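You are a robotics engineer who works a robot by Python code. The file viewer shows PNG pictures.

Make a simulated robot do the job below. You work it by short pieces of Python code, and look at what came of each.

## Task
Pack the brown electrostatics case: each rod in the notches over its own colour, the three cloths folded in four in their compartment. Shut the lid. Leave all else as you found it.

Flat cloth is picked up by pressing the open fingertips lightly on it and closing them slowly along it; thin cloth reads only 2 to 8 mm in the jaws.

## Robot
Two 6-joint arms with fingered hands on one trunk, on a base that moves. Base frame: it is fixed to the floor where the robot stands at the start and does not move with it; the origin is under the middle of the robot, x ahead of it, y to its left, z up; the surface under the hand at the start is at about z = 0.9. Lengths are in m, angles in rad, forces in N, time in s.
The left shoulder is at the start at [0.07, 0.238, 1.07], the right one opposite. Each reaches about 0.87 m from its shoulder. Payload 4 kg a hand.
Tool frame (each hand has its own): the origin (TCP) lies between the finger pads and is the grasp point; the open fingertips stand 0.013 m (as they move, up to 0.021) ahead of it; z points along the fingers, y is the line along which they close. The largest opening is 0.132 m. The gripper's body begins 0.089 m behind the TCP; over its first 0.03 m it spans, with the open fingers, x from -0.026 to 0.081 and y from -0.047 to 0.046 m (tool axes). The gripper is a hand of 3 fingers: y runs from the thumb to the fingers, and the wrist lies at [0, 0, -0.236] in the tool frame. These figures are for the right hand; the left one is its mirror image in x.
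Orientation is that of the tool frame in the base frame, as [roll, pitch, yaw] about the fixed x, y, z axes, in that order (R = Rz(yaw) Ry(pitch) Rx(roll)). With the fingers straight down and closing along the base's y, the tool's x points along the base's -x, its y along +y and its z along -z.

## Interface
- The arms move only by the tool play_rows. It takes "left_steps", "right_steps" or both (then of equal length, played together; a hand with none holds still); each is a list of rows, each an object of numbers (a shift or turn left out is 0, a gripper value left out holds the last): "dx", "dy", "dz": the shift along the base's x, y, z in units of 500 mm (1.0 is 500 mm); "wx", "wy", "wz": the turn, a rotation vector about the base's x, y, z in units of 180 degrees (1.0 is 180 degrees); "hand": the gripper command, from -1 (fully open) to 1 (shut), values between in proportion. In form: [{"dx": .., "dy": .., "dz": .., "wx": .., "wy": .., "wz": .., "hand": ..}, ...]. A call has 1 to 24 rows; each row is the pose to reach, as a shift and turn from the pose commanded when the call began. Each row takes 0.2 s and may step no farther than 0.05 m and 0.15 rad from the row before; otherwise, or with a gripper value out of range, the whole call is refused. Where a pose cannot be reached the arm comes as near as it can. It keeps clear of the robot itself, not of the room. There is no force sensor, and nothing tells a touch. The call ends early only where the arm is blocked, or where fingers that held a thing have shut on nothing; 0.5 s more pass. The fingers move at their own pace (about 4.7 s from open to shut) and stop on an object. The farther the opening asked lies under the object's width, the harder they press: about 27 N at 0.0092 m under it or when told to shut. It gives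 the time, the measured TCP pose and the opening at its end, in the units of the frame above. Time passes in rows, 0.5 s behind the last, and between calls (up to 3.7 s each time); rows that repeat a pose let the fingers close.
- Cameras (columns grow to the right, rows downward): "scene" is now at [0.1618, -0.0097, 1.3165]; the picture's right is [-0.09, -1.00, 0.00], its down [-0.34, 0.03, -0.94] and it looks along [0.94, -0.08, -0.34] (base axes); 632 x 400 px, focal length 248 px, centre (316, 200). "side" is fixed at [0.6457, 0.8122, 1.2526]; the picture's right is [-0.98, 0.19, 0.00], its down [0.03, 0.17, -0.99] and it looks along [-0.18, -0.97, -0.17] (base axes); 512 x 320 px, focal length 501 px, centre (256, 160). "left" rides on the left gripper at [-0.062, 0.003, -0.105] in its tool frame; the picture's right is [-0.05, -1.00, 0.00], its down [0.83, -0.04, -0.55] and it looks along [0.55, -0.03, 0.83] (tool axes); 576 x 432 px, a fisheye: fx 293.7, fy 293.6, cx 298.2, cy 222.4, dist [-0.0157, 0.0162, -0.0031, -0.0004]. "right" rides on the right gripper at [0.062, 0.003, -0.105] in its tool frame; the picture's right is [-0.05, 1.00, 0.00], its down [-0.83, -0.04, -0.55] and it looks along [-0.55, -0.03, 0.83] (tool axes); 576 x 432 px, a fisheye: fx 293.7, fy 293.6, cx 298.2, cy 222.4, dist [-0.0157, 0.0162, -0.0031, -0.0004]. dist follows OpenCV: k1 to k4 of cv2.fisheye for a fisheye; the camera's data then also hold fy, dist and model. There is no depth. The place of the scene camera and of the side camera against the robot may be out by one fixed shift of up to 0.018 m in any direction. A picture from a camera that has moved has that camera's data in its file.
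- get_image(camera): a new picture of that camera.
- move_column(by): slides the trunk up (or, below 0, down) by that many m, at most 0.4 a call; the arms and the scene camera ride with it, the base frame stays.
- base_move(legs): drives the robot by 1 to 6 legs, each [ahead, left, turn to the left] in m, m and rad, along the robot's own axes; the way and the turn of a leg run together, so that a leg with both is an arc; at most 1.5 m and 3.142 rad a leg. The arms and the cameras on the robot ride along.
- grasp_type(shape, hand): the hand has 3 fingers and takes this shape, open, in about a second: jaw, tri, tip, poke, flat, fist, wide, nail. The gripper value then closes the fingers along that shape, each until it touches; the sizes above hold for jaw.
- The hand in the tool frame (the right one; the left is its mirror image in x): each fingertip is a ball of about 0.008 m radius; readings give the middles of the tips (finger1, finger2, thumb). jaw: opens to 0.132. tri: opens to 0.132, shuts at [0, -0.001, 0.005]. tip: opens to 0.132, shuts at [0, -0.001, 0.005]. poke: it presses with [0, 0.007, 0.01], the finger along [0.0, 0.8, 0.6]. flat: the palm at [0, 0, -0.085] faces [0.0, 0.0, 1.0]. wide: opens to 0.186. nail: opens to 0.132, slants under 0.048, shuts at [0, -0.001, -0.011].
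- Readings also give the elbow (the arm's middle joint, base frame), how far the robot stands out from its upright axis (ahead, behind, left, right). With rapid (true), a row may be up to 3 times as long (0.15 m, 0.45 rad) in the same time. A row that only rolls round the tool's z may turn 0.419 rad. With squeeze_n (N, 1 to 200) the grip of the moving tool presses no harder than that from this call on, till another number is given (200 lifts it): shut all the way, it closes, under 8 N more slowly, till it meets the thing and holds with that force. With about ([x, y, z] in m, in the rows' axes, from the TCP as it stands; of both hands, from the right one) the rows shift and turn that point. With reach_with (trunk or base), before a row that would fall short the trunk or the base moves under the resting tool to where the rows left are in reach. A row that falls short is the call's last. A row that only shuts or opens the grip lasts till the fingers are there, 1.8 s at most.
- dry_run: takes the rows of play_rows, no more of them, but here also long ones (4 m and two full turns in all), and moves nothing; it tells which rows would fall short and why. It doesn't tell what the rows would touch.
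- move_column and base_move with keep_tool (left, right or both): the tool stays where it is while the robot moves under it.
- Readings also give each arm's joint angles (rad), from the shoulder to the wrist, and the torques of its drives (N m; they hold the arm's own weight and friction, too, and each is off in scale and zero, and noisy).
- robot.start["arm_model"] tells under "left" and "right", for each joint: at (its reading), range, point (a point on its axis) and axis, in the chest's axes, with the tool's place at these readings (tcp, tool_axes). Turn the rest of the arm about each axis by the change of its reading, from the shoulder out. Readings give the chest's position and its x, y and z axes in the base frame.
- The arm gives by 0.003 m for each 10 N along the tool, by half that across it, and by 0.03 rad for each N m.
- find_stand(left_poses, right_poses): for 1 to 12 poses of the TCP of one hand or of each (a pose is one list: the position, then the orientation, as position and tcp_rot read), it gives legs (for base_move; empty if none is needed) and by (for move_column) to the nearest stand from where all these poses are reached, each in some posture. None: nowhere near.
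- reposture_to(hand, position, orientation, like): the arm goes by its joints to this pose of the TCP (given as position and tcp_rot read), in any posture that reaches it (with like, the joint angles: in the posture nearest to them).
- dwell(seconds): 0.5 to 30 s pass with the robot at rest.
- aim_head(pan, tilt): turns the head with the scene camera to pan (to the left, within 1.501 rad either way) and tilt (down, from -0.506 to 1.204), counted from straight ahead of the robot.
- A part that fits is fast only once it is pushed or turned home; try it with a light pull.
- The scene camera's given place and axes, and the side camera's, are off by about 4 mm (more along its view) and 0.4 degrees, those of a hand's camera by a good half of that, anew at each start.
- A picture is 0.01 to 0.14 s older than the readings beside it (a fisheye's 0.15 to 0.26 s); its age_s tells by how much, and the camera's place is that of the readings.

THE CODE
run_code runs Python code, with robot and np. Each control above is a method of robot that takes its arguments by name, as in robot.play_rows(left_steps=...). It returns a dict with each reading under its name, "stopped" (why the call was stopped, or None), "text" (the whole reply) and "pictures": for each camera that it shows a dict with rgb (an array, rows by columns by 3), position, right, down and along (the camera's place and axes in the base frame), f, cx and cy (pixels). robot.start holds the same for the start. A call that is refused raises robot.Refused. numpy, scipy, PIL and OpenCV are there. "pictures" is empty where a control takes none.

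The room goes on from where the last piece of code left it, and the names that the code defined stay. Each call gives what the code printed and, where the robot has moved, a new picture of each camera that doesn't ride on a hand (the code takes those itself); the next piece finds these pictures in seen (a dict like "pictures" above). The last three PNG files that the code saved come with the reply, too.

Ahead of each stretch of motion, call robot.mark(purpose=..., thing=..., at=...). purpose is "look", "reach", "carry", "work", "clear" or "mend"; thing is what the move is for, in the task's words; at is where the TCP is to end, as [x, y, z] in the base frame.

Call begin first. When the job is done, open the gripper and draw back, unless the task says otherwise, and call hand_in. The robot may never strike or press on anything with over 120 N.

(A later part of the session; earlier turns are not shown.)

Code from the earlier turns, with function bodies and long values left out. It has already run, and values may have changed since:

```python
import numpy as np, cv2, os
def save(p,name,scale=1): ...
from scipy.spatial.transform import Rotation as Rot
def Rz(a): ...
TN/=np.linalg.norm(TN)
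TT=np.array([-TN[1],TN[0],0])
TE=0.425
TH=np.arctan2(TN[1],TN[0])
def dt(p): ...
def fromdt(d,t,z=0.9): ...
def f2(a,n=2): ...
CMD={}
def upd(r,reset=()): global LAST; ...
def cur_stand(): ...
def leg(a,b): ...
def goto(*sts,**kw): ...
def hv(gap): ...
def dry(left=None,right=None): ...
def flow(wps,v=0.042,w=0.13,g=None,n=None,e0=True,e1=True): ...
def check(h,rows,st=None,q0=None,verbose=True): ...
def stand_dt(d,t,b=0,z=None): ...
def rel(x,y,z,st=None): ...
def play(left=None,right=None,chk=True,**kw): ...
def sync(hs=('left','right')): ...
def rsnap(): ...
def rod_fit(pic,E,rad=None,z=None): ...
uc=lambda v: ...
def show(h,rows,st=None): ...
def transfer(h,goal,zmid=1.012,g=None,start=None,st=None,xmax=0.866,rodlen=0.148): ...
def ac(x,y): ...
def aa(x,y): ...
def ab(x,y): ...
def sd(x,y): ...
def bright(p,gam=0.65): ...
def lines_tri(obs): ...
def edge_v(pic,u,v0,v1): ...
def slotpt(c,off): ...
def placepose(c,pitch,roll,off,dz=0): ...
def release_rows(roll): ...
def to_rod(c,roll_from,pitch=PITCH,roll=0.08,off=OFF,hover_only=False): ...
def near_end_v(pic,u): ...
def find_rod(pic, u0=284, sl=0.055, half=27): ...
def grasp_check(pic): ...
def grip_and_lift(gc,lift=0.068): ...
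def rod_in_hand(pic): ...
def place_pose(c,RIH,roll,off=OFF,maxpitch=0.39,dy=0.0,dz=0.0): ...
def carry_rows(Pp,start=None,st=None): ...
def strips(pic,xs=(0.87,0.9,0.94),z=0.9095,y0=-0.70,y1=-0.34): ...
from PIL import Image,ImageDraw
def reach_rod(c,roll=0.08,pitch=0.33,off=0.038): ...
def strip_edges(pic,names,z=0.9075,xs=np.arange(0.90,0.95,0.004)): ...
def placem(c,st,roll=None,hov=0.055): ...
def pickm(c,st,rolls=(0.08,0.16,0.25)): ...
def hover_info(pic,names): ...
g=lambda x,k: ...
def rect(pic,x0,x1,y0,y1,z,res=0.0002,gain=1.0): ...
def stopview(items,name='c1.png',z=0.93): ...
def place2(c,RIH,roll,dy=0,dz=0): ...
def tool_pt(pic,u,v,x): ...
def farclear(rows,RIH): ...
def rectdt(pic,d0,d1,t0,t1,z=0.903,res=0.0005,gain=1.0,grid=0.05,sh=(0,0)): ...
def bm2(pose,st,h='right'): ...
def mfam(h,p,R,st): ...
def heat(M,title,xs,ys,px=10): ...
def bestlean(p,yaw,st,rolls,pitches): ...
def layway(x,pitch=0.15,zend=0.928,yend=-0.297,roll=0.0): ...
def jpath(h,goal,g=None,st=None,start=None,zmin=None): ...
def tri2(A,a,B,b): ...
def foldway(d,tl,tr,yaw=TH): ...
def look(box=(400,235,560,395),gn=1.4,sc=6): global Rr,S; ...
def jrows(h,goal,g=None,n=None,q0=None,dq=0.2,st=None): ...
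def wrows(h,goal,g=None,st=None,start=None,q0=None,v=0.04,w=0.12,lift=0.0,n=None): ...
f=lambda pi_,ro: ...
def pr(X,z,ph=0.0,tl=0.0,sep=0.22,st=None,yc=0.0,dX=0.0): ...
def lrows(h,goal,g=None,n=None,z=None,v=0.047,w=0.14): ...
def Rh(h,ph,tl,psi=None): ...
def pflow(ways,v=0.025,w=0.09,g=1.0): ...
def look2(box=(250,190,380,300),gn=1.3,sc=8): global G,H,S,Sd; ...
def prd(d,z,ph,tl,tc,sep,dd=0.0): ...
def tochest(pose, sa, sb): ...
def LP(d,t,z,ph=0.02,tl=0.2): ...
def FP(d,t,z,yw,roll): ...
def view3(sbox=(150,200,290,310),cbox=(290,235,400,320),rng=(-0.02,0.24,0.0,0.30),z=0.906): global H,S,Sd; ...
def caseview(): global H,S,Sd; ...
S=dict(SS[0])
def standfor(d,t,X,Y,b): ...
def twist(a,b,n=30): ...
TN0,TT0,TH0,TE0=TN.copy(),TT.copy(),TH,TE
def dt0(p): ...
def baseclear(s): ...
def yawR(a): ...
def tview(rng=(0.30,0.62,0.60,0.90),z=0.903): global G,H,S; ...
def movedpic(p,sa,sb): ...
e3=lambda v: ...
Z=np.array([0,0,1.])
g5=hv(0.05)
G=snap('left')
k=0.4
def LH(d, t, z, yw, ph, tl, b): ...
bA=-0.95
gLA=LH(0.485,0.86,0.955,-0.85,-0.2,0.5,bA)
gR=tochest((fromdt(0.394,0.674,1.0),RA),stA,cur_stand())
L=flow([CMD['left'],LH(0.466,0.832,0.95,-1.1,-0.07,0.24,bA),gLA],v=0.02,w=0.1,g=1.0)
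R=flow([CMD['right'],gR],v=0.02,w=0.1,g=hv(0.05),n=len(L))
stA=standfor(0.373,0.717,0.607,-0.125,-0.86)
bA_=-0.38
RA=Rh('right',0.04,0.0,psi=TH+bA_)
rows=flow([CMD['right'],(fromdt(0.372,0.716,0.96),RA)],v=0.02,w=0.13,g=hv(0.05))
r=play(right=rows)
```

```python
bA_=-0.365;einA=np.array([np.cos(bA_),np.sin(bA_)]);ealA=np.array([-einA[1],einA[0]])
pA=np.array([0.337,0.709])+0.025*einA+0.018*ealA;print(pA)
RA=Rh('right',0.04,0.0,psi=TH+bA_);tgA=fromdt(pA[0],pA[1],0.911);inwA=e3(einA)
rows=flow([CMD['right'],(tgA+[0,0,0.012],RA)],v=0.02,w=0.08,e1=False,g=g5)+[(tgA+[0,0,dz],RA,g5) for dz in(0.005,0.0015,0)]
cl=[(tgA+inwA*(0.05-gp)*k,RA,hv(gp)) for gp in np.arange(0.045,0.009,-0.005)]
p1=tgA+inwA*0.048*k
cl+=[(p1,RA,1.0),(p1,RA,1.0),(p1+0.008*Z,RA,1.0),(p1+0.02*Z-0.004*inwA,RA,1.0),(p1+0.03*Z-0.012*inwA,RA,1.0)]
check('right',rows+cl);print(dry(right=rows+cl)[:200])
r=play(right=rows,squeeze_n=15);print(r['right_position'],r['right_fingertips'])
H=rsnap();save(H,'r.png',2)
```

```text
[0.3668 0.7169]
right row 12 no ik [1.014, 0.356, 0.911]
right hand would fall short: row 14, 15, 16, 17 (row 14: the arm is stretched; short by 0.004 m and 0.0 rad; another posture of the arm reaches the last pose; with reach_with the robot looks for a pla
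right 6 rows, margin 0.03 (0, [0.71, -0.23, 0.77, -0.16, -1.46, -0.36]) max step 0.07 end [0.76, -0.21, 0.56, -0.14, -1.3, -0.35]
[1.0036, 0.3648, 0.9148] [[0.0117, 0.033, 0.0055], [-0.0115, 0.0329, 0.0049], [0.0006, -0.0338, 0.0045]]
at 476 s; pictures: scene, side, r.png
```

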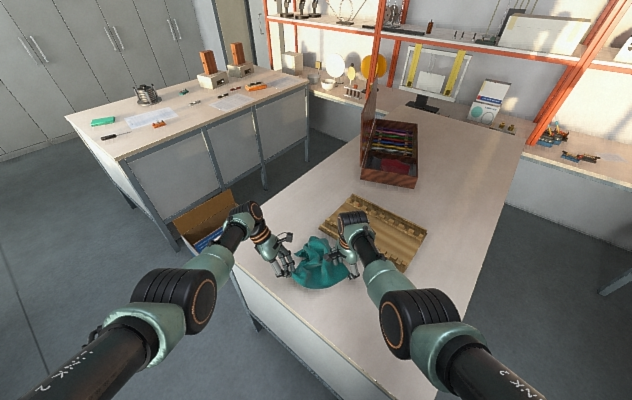

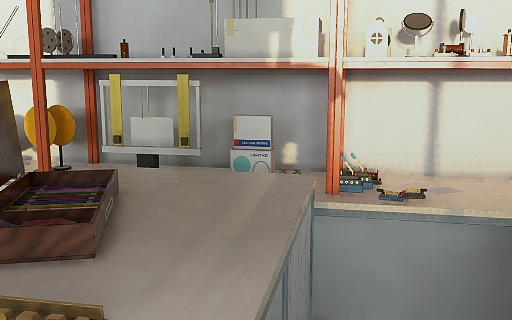

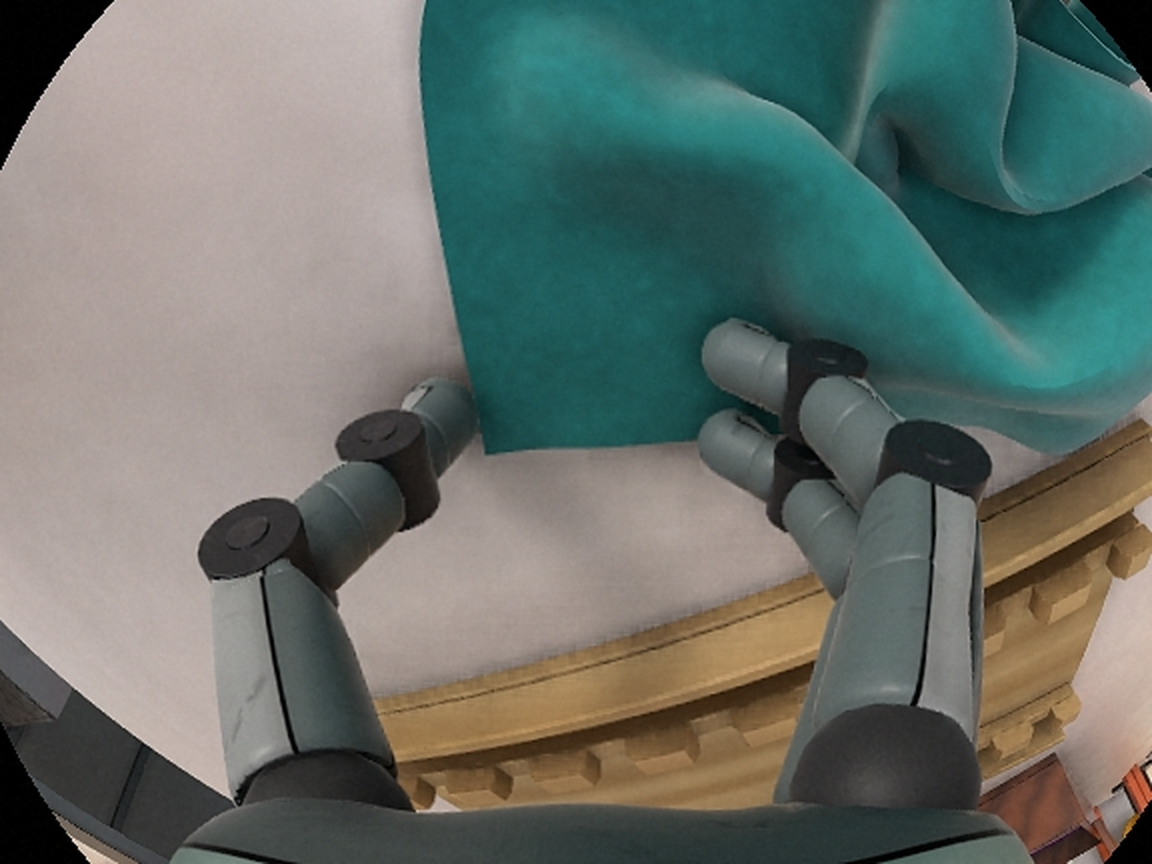

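```python
k=0.1
cl=[(tgA+inwA*(0.05-gp)*k,RA,hv(gp)) for gp in np.arange(0.045,0.009,-0.005)]
p1=tgA+inwA*0.048*k
cl+=[(p1,RA,1.0),(p1,RA,1.0),(p1+0.008*Z,RA,1.0),(p1+0.02*Z-0.003*inwA,RA,1.0),(p1+0.035*Z-0.008*inwA,RA,1.0)]
robot.mark(purpose='work',thing='teal cloth (pinch the second corner)',at=list(map(float,cl[-1][0])))
r=play(right=cl,squeeze_n=15);print(r['right_position'],r['right_finger_gap'],r['right_fingertips'])
tview(rng=(0.28,0.60,0.60,0.92))
```

```text
right 13 rows, margin 0.04 (12, [0.69, -0.23, 0.79, -0.16, -1.46, -0.38]) max step 0.13 end [0.69, -0.23, 0.79, -0.16, -1.46, -0.38]
[1.0007, 0.3681, 0.9462] 0.0061 [[0.0114, 0.0079, 0.003], [-0.0117, 0.0082, 0.004], [0.0, -0.0051, 0.0005]]
[('left', [0.486, 0.858], np.float64(0.953), 0.0053), ('right', [0.364, 0.718], np.float64(0.946), 0.0061)]
at 480 s; pictures: scene, side, r.png, c1.png
```

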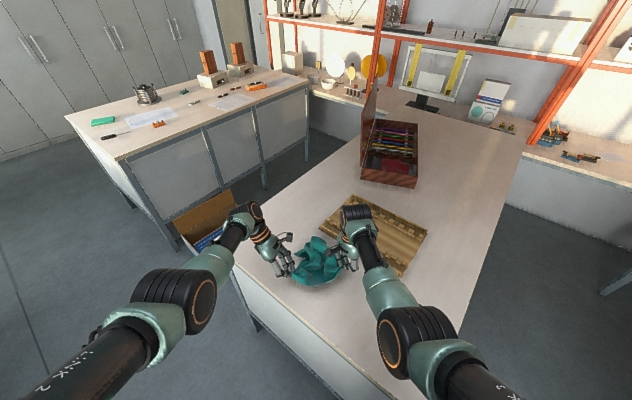

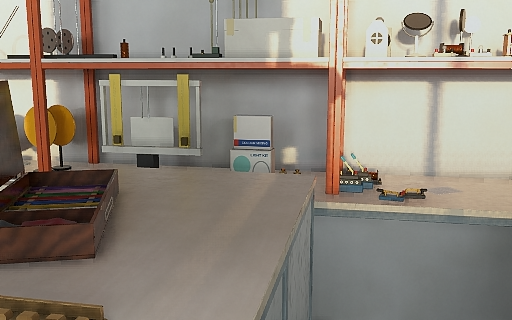

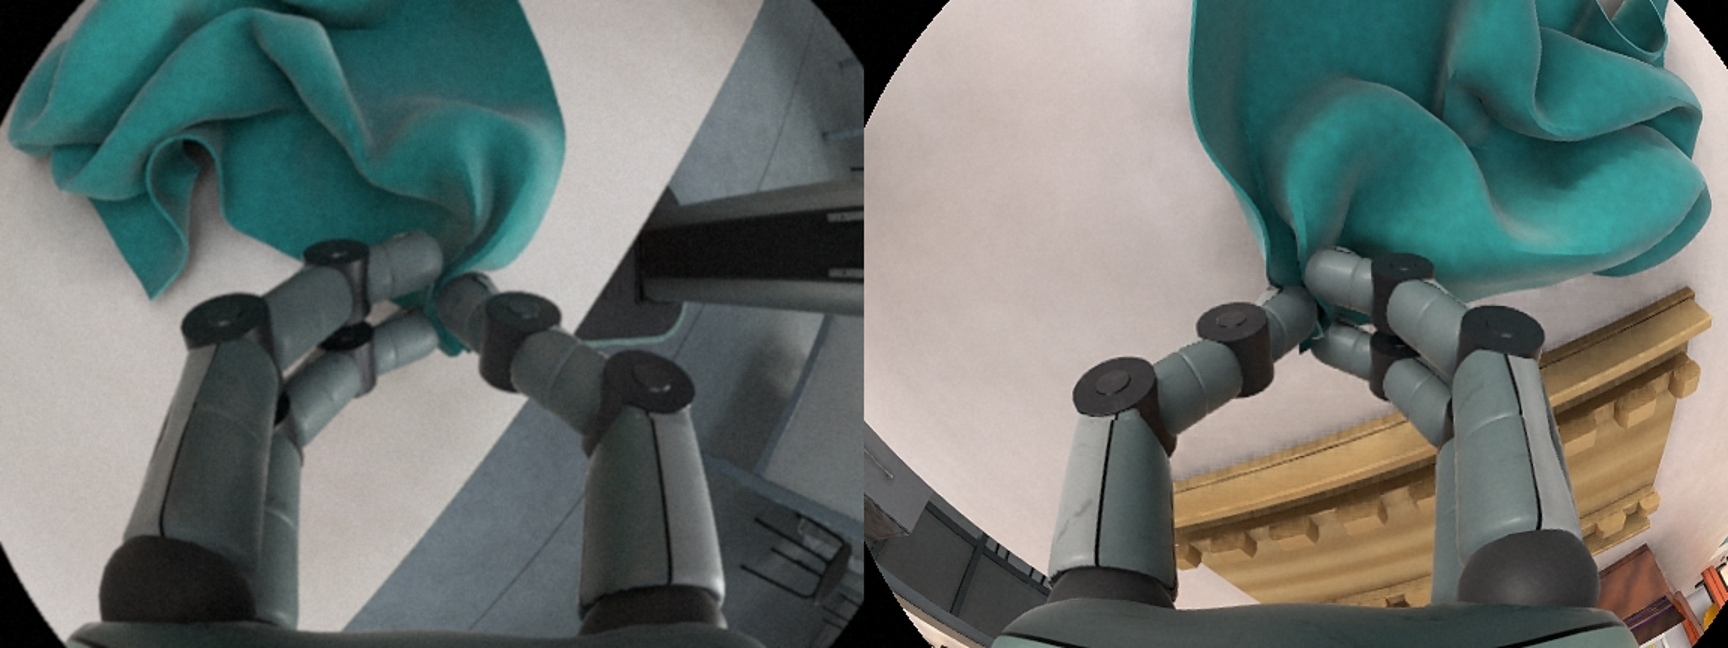

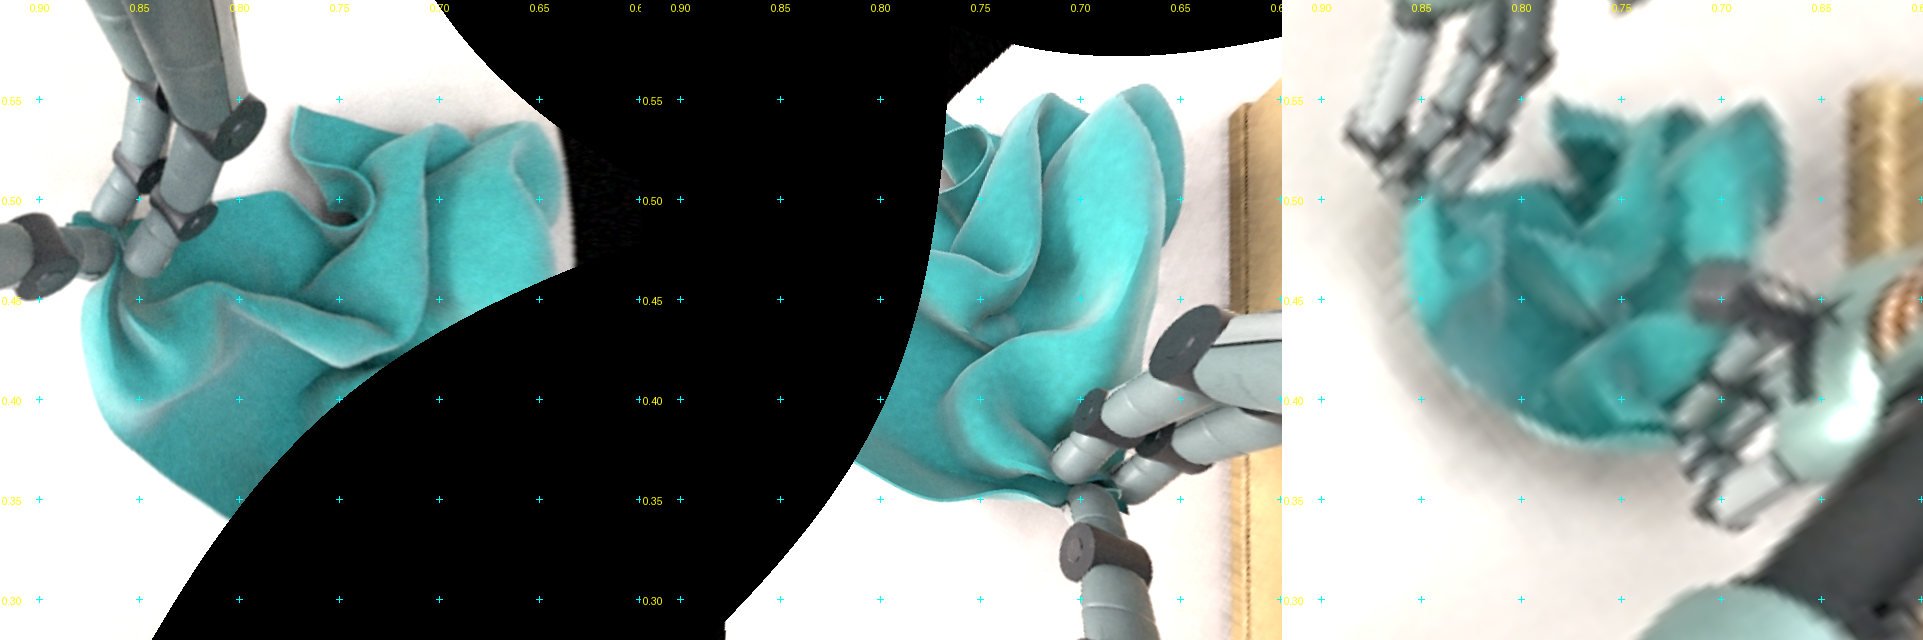

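```python
st=cur_stand()
for ph in(0.0,0.1,0.2,0.3):
    print(ph,[[round(float(bm2(p_,st,h)),2) for p_,h in zip(pr(X,1.09,ph,0.08,0.215),('left','right'))] for X in(0.6,0.618,0.64,0.66)])
top=pr(0.622,1.09,0.08,0.08,0.215)
def mid_(a,b,s,dz=0):
    return (a[0]+(b[0]-a[0])*s+[0,0,dz],Rot.from_rotvec(Rot.from_matrix(b[1]@a[1].T).as_rotvec()*s).as_matrix()@a[1])
ways=[[mid_(CMD['left'],top[0],0.5),mid_(CMD['right'],top[1],0.5)],top]
P=pflow(ways,v=0.022,w=0.08)
check('left',P['left']);check('right',P['right']);print([round(float(np.linalg.norm(a[0]-b[0])),3) for a,b in zip(P['left'],P['right'])]);print(dry(**P)[:200])
```

```text
0.0 [[0.02, 0.02], [0.05, 0.05], [0.09, 0.09], [0.13, 0.13]]
0.1 [[-0.02, -0.02], [0.01, 0.01], [0.05, 0.05], [0.09, 0.09]]
0.2 [[-0.07, -0.07], [-0.04, -0.04], [0.01, 0.01], [0.05, 0.05]]
0.3 [[-0.13, -0.13], [-0.09, -0.09], [-0.04, -0.04], [0.0, 0.0]]
left 8 rows, margin 0.03 (7, [0.73, -0.24, 1.19, -0.12, -1.83, 0.12]) max step 0.17 end [0.73, -0.24, 1.19, -0.12, -1.83, 0.12]
right 8 rows, margin 0.02 (3, [0.68, -0.24, 1.04, -0.14, -1.67, -0.14]) max step 0.08 end [0.73, -0.24, 1.19, -0.12, -1.83, 0.12]
[0.188, 0.191, 0.195, 0.199, 0.204, 0.208, 0.213, 0.215]
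every row is in reach
left fingertips at the last pose, as now bent (base frame): [[1.201, 0.402, 1.089], [1.224, 0.409, 1.087], [1.208, 0.42, 1.088]]
right fingertips at the last pose, as now bent (b
at 480 s; pictures: scene, side
```

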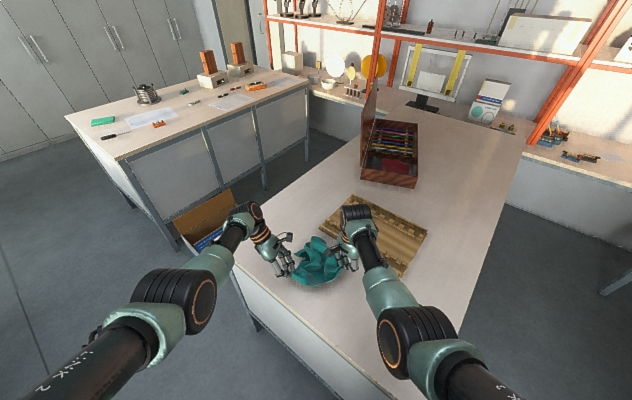

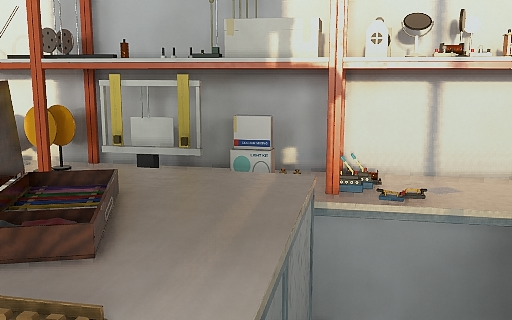

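```python
top=pr(0.622,1.09,0.03,0.08,0.215)
ways=[[mid_(CMD['left'],top[0],0.5),mid_(CMD['right'],top[1],0.5)],top]
P=pflow(ways,v=0.02,w=0.07)
robot.mark(purpose='carry',thing='teal cloth (lift by two corners)',at=list(map(float,top[1][0])))
r=play(**P);print(r['left_finger_gap'],r['right_finger_gap'])
look2(box=(250,180,390,310),gn=1.3,sc=8)
```

```text
left 9 rows, margin 0.05 (8, [0.77, -0.23, 1.11, -0.09, -1.85, 0.13]) max step 0.15 end [0.77, -0.23, 1.11, -0.09, -1.85, 0.13]
right 9 rows, margin 0.03 (1, [0.69, -0.23, 0.88, -0.15, -1.55, -0.29]) max step 0.07 end [0.77, -0.23, 1.11, -0.09, -1.85, 0.13]
0.0051 0.0048
at 484 s; pictures: scene, side, r.png, c1.png
```

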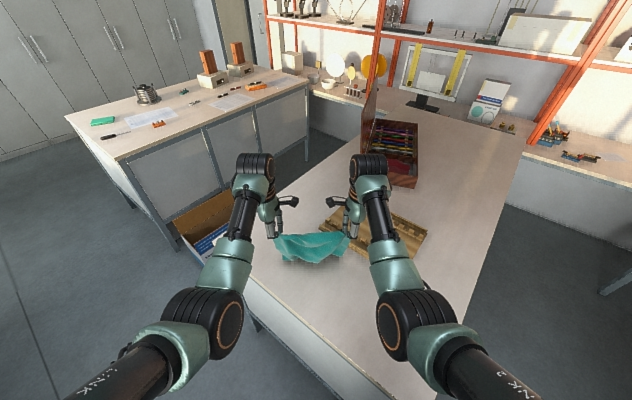

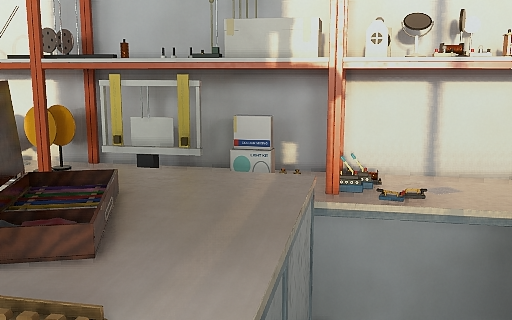

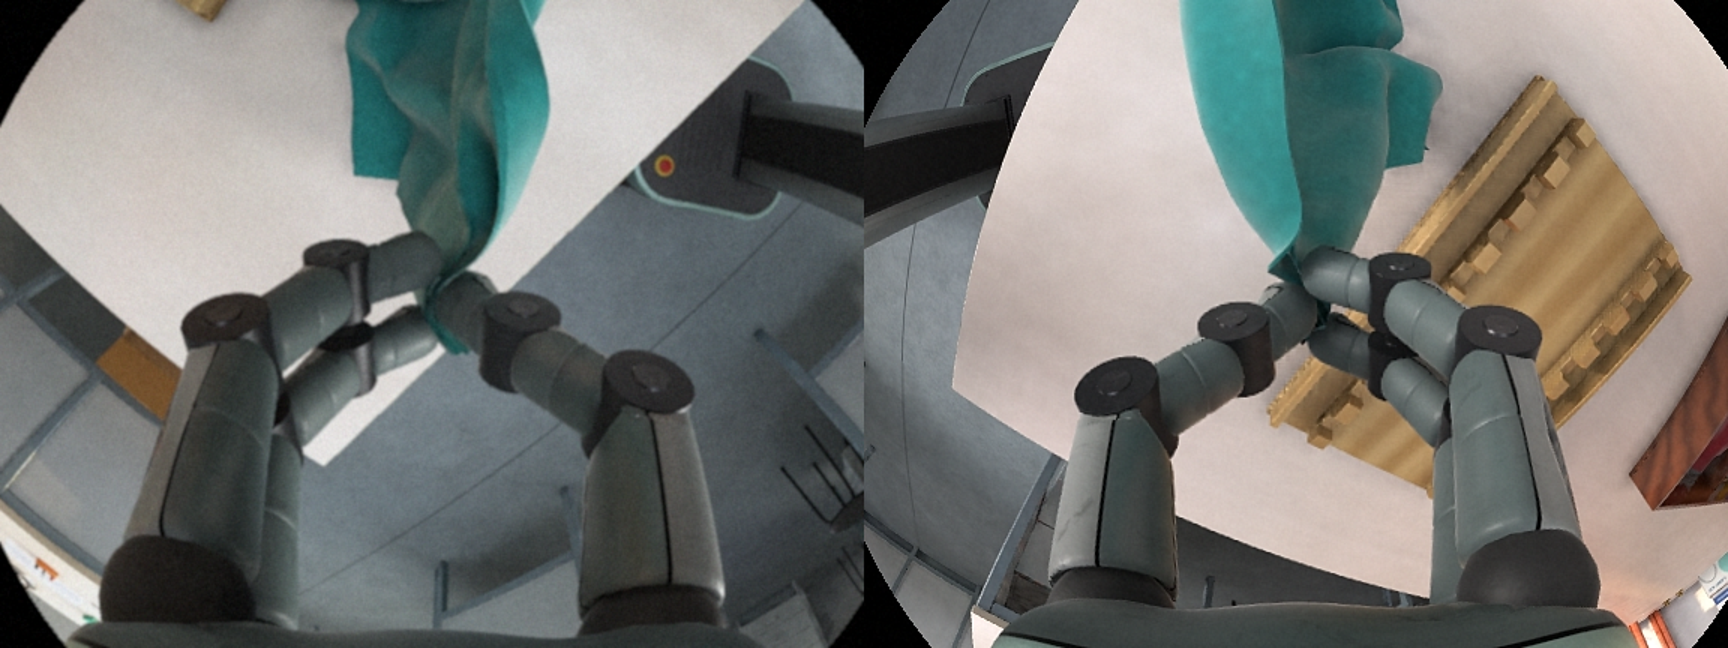

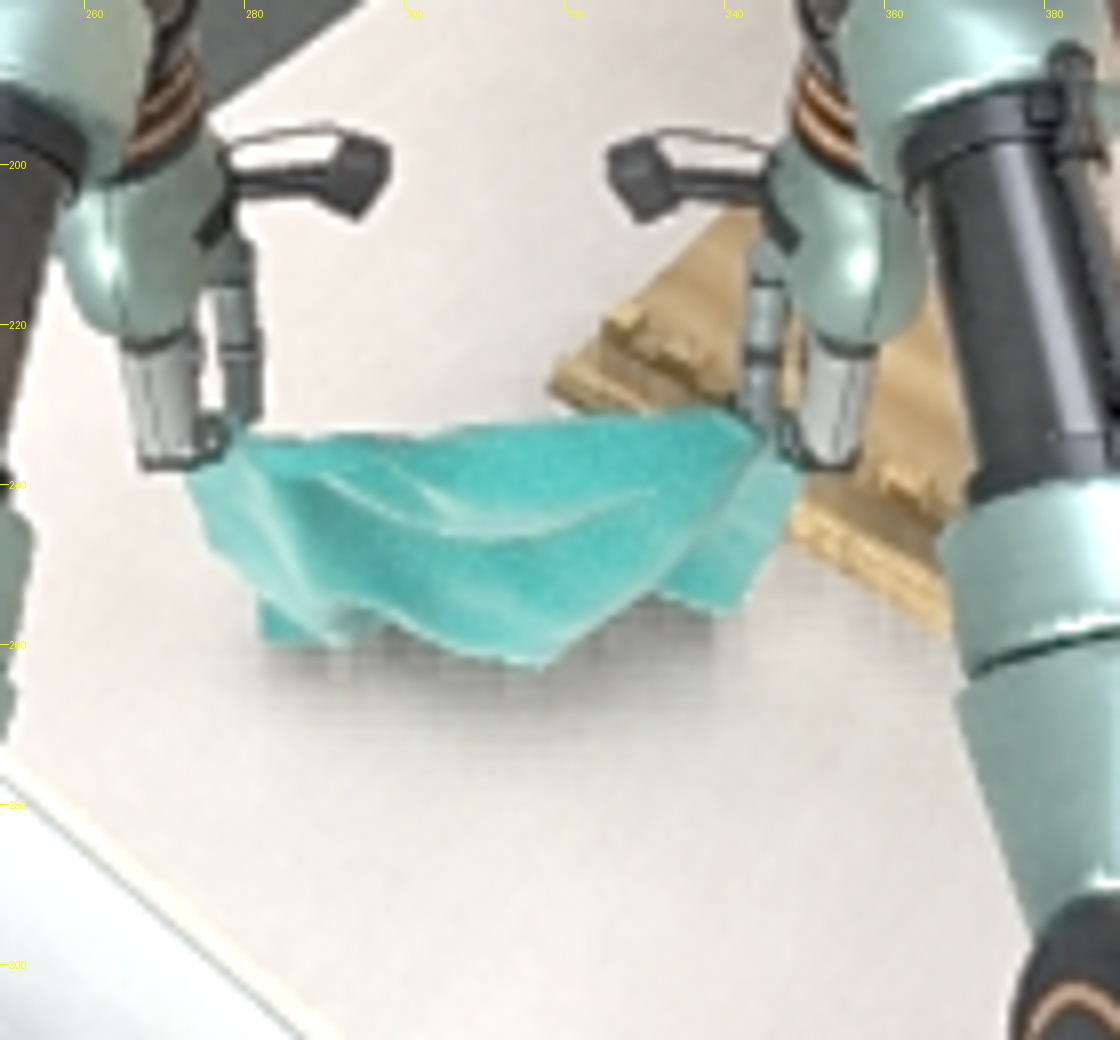

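```python
def setframe(k):
    global TN,TT,TH,TE
    if k==0: TN,TT,TH,TE=TN0.copy(),TT0.copy(),TH0,TE0
    else: TN,TT,TH,TE=-TT0.copy(),TN0.copy(),TH0-np.pi/2,-0.923
setframe(1)
print(TE0,dt(np.array(cur_stand()[:2])),dt0(fromdt(0,0.9)),dt(CMD['left'][0]),dt(CMD['right'][0]))
TC=0.89
stH=stand_dt(-0.675,TC,0.0)
print(min(baseclear(s)[0] for s in twist(cur_stand(),stH)),f2(leg(cur_stand(),stH),3),dt0(np.array(stH[:2])))
robot.mark(purpose='carry',thing='teal cloth (hang it before the table edge)',at=list(map(float,rel(0.622,-0.1075,1.09,stH))))
r=goto(stH);print(r['stopped'],dt(np.array(cur_stand()[:2])),cur_stand()[2]-TH,r['left_finger_gap'],r['right_finger_gap'])
sync()
P=pflow([pr(0.625,1.07,0.03,0.08,0.224)],v=0.008)
r=play(**P);print(r['left_finger_gap'],r['right_finger_gap'])
look2(box=(250,180,390,330),gn=1.3,sc=7)
```

```text
0.425 [-0.3356  0.4948] [0.475 0.923] [0.0837 0.966 ] [0.2175 0.7977]
0.033 [-0.194, 0.494, -0.672] [0.465 1.598]
None [-0.679   0.8878] 0.008505987212058308 0.0049 0.0046
left sync shift [0.0005, 0.0015, -0.0003] 0.0006
right sync shift [-0.001, -0.0005, -0.0007] 0.0005
left 4 rows, margin 0.05 (0, [0.77, -0.23, 1.11, -0.09, -1.85, 0.13]) max step 0.02 end [0.77, -0.21, 1.06, -0.08, -1.8, 0.13]
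right 4 rows, margin 0.05 (0, [0.77, -0.23, 1.1, -0.09, -1.84, 0.13]) max step 0.02 end [0.77, -0.21, 1.06, -0.08, -1.8, 0.13]
0.0049 0.0046
at 489 s; pictures: scene, side, r.png, c1.png
```

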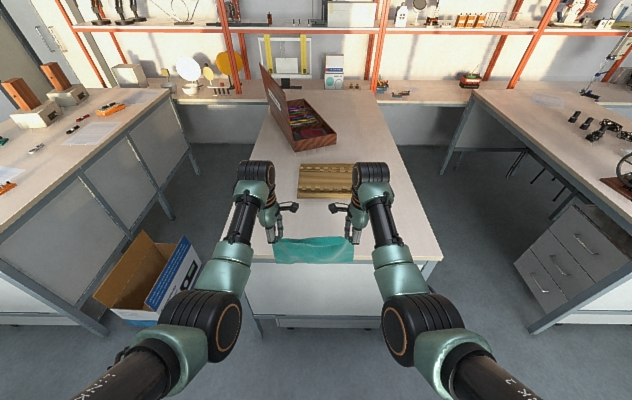

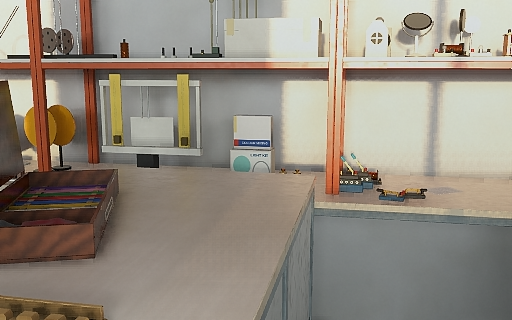

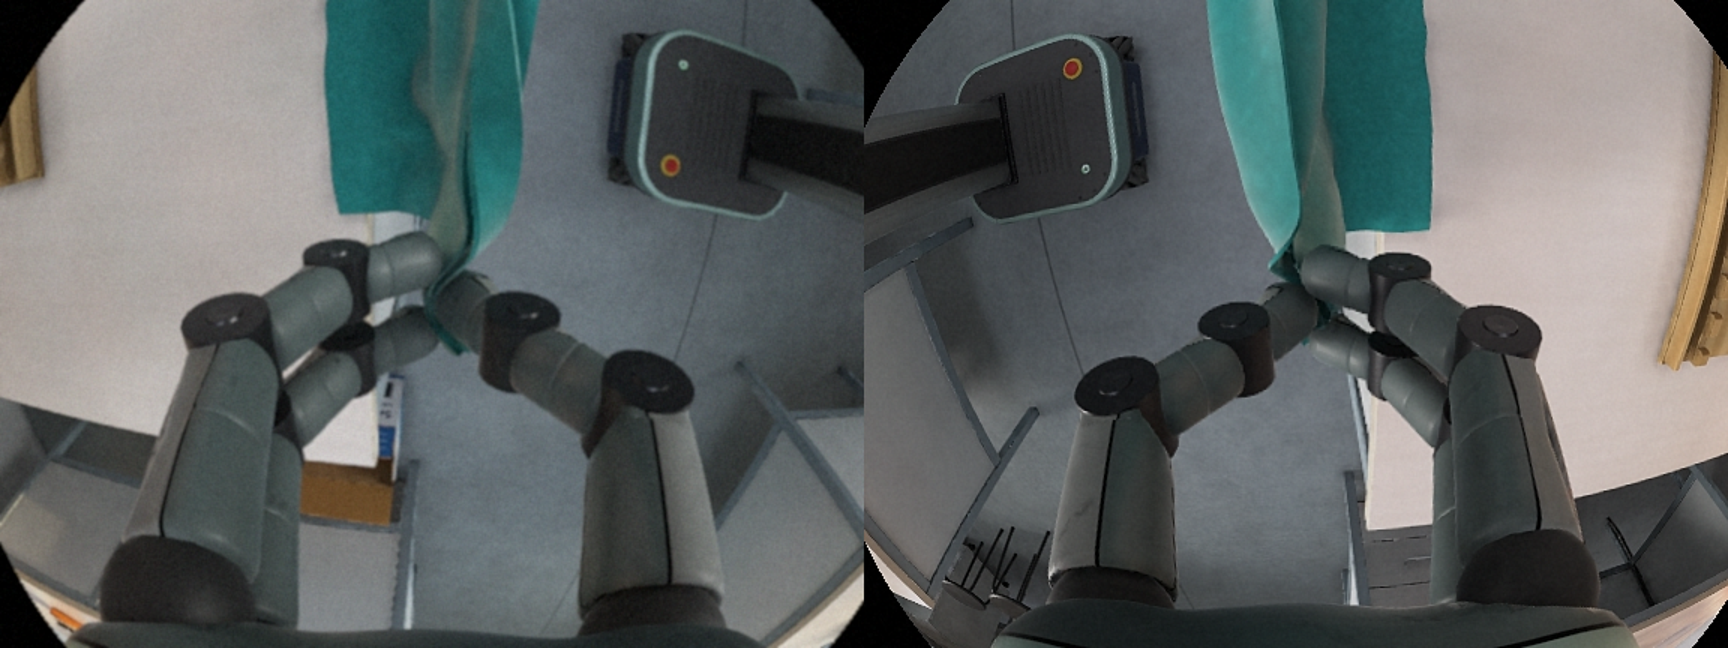

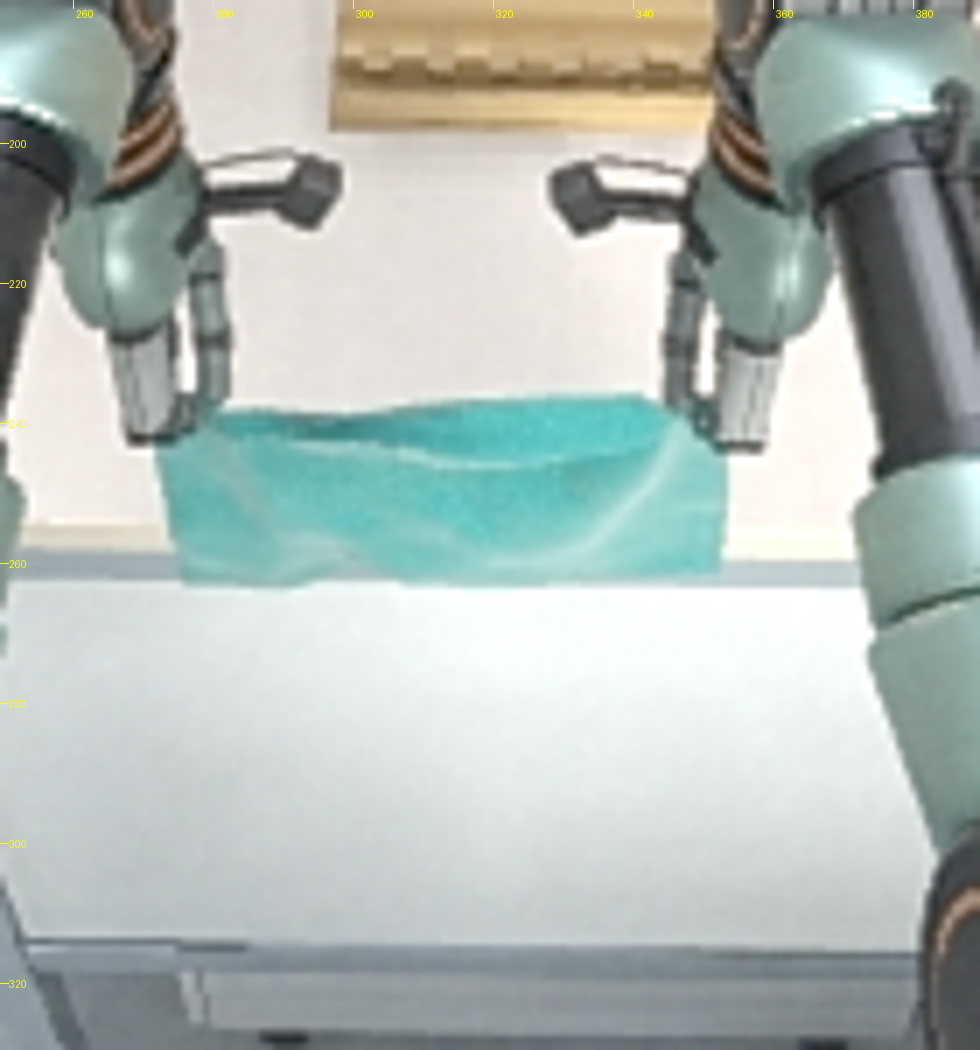

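```python
print([[round(float(bm2(pr(X,z,0.0,0.08,0.224)[1],cur_stand())),2) for X in(0.58,0.59,0.6)] for z in(1.05,1.0,0.975)])
P=pflow([pr(0.60,1.055,0.0,0.08,0.224),pr(0.59,1.015,0.0,0.08,0.224),pr(0.59,0.98,0.0,0.08,0.224)],v=0.02)
r=play(**P);print(r['left_finger_gap'],r['right_finger_gap'])
look2(box=(250,200,390,340),gn=1.3,sc=7)
```

```text
[[-0.01, 0.01, 0.03], [0.0, 0.02, 0.04], [0.01, 0.03, 0.05]]
left 7 rows, margin 0.02 (3, [0.63, -0.22, 1.14, -0.1, -1.77, 0.11]) max step 0.05 end [0.62, -0.21, 1.03, -0.09, -1.65, 0.12]
right 7 rows, margin 0.02 (3, [0.63, -0.22, 1.14, -0.1, -1.77, 0.11]) max step 0.05 end [0.62, -0.21, 1.03, -0.09, -1.65, 0.12]
0.0049 0.0046
at 492 s; pictures: scene, side, r.png, c1.png
```

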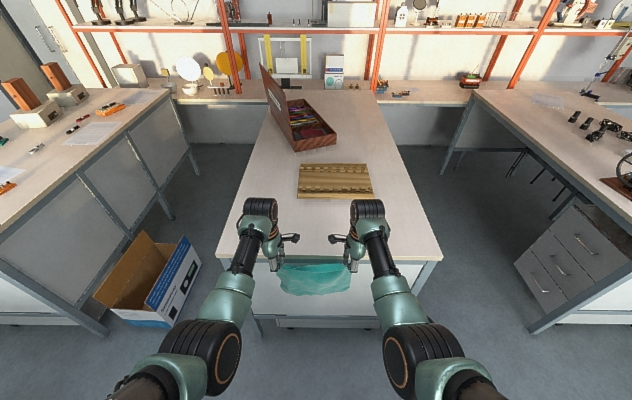

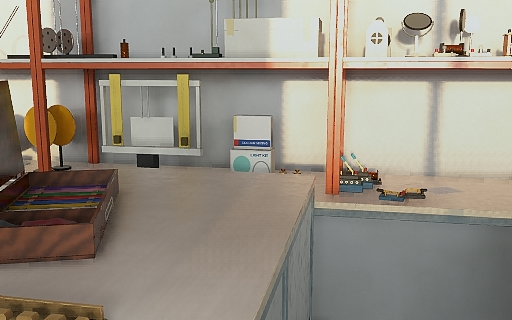

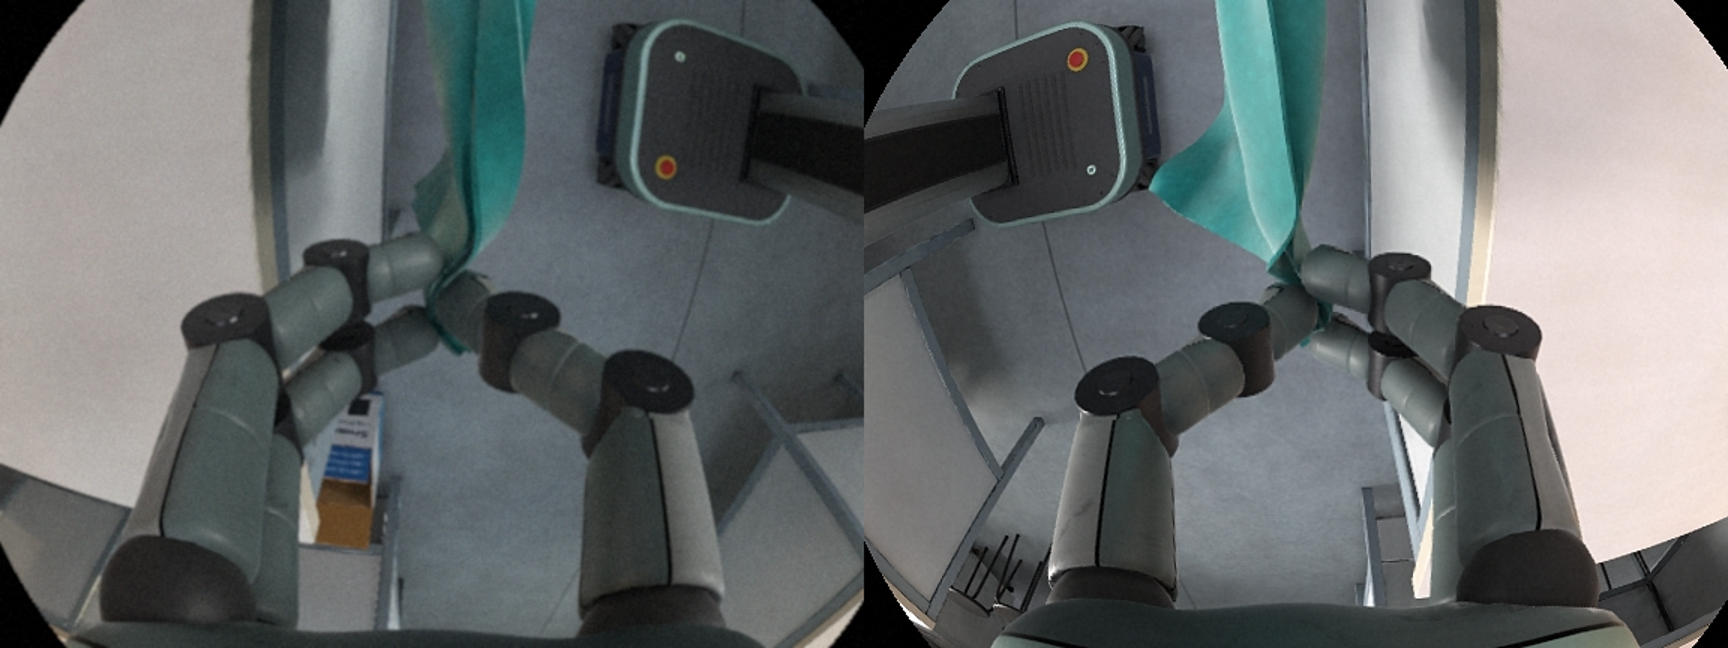

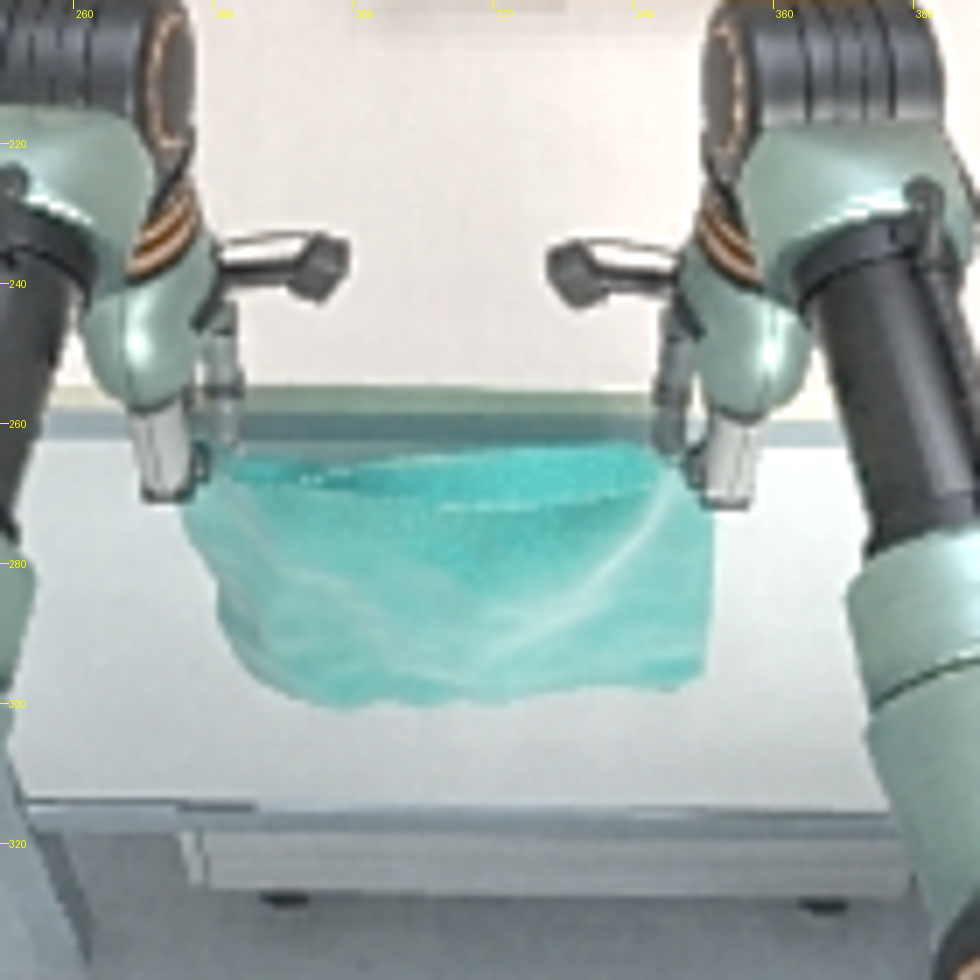

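```python
r=robot.dwell(seconds=1.2);upd(r)
look2(box=(250,230,390,350),gn=1.1,sc=7)
```

```text
at 497 s; pictures: scene, side, r.png, c1.png
```

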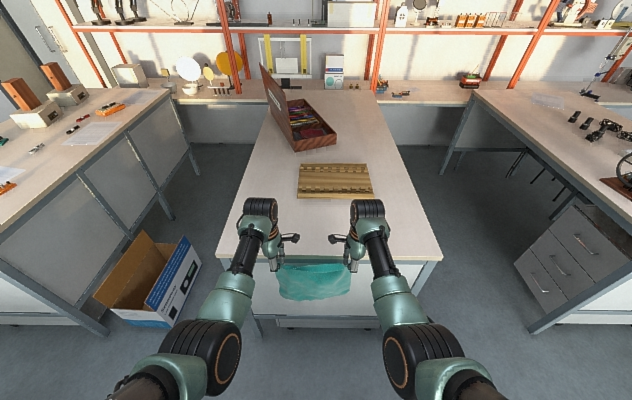

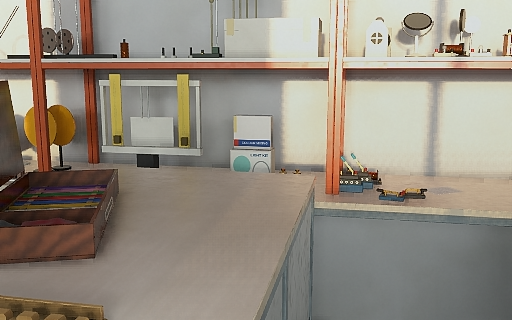

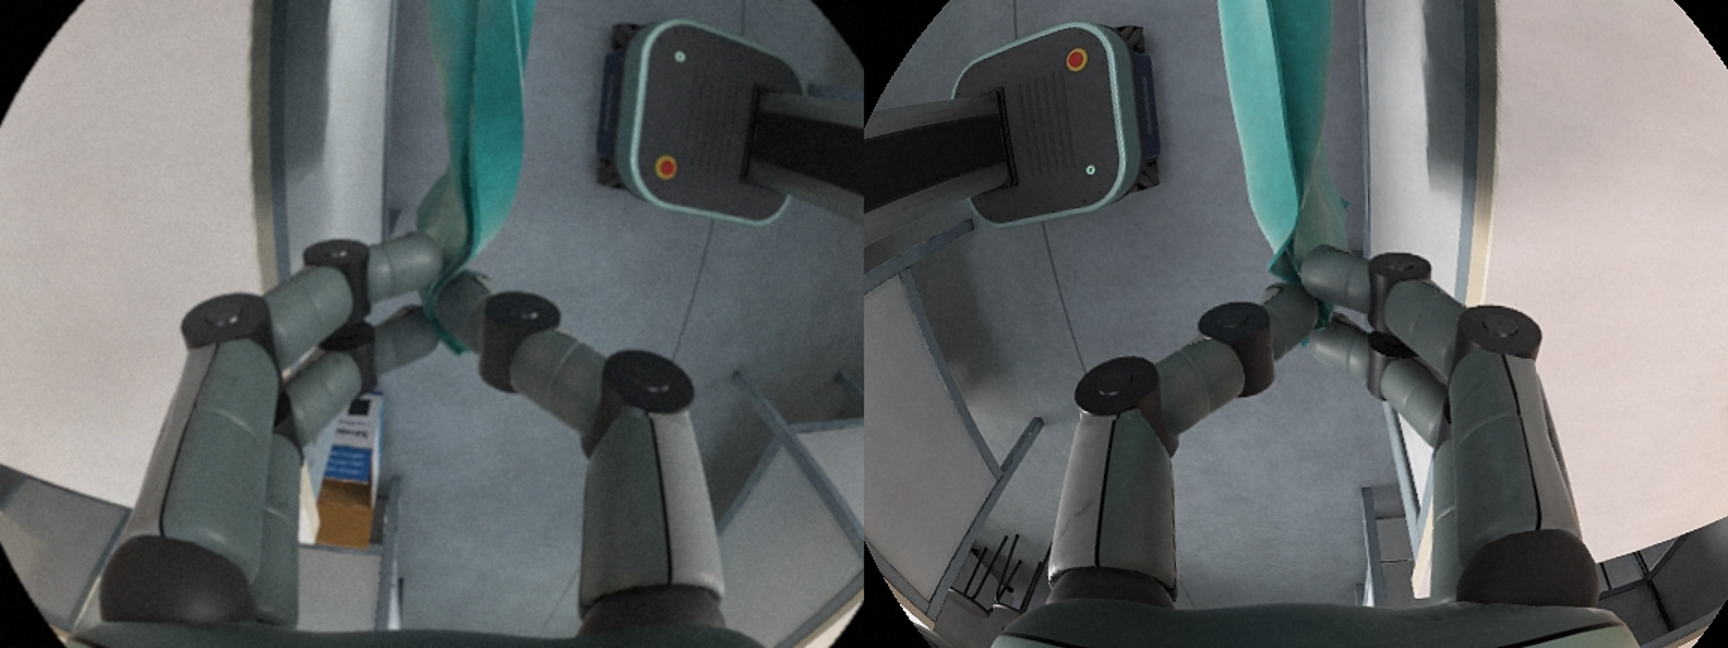

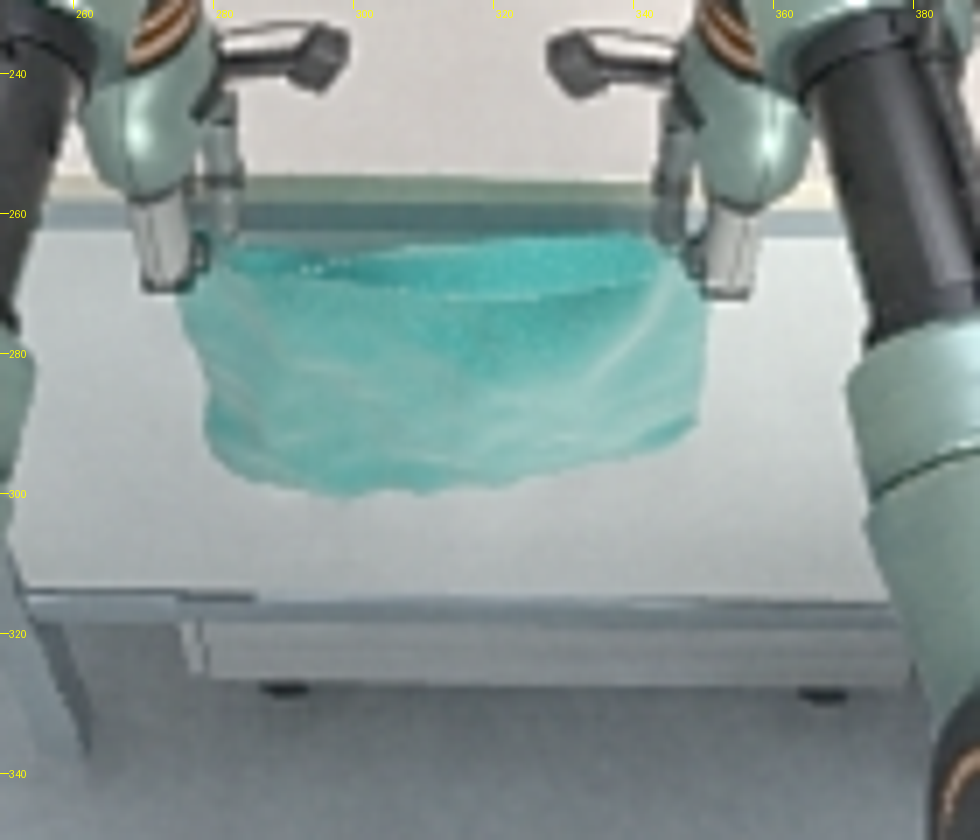

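```python
robot.mark(purpose='work',thing='teal cloth (draw it flat over the table edge)',at=list(map(float,fromdt(0.26,TC-0.112,0.99))))
r=goto(stand_dt(-0.385,TC,0.0));print(r['stopped'],dt(np.array(cur_stand()[:2])),cur_stand()[2]-TH,r['left_finger_gap'],r['right_finger_gap'])
sync()
P=pflow([prd(0.255,0.985,0.1,0.08,TC,0.224)],v=0.014)
r=play(**P);print(r['left_finger_gap'],r['right_finger_gap'])
def fview(d0=-0.02,d1=0.30,z=0.903,box=(250,200,390,320)):
    global G,H,S
    look2(box=box,gn=1.2,sc=7)
    ims=[rectdt(p_,d0,d1,TC-0.16,TC+0.16,z=z,gain=gn) for p_,gn in((G,1.4),(H,1.4),(S,1.1))]
    W_=Image.new('RGB',(3*ims[0].width,ims[0].height))
    for i,I in enumerate(ims): W_.paste(I,(i*ims[0].width,0))
    W_.save('c2.png')
    print([(h,f2(dt(CMD[h][0]),3),round(CMD[h][0][2],3),LAST[h+'_finger_gap']) for h in('left','right')])
fview()
```

```text
None [-0.3804  0.8905] 0.006352019834175104 0.0049 0.0046
left sync shift [0.0011, 0.0022, 0.0005] 0.003
right sync shift [0.0007, 0.0007, 0.0008] 0.0023
left 5 rows, margin 0.03 (0, [0.63, -0.21, 1.02, -0.09, -1.63, 0.12]) max step 0.05 end [0.72, -0.2, 0.86, -0.09, -1.49, 0.13]
right 5 rows, margin 0.03 (0, [0.62, -0.21, 1.03, -0.09, -1.64, 0.12]) max step 0.04 end [0.71, -0.19, 0.89, -0.08, -1.5, 0.12]
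0.0049 0.0046
[('left', [0.255, 1.002], np.float64(0.985), 0.0049), ('right', [0.255, 0.778], np.float64(0.985), 0.0046)]
at 501 s; pictures: scene, side, r.png, c1.png, c2.png
```

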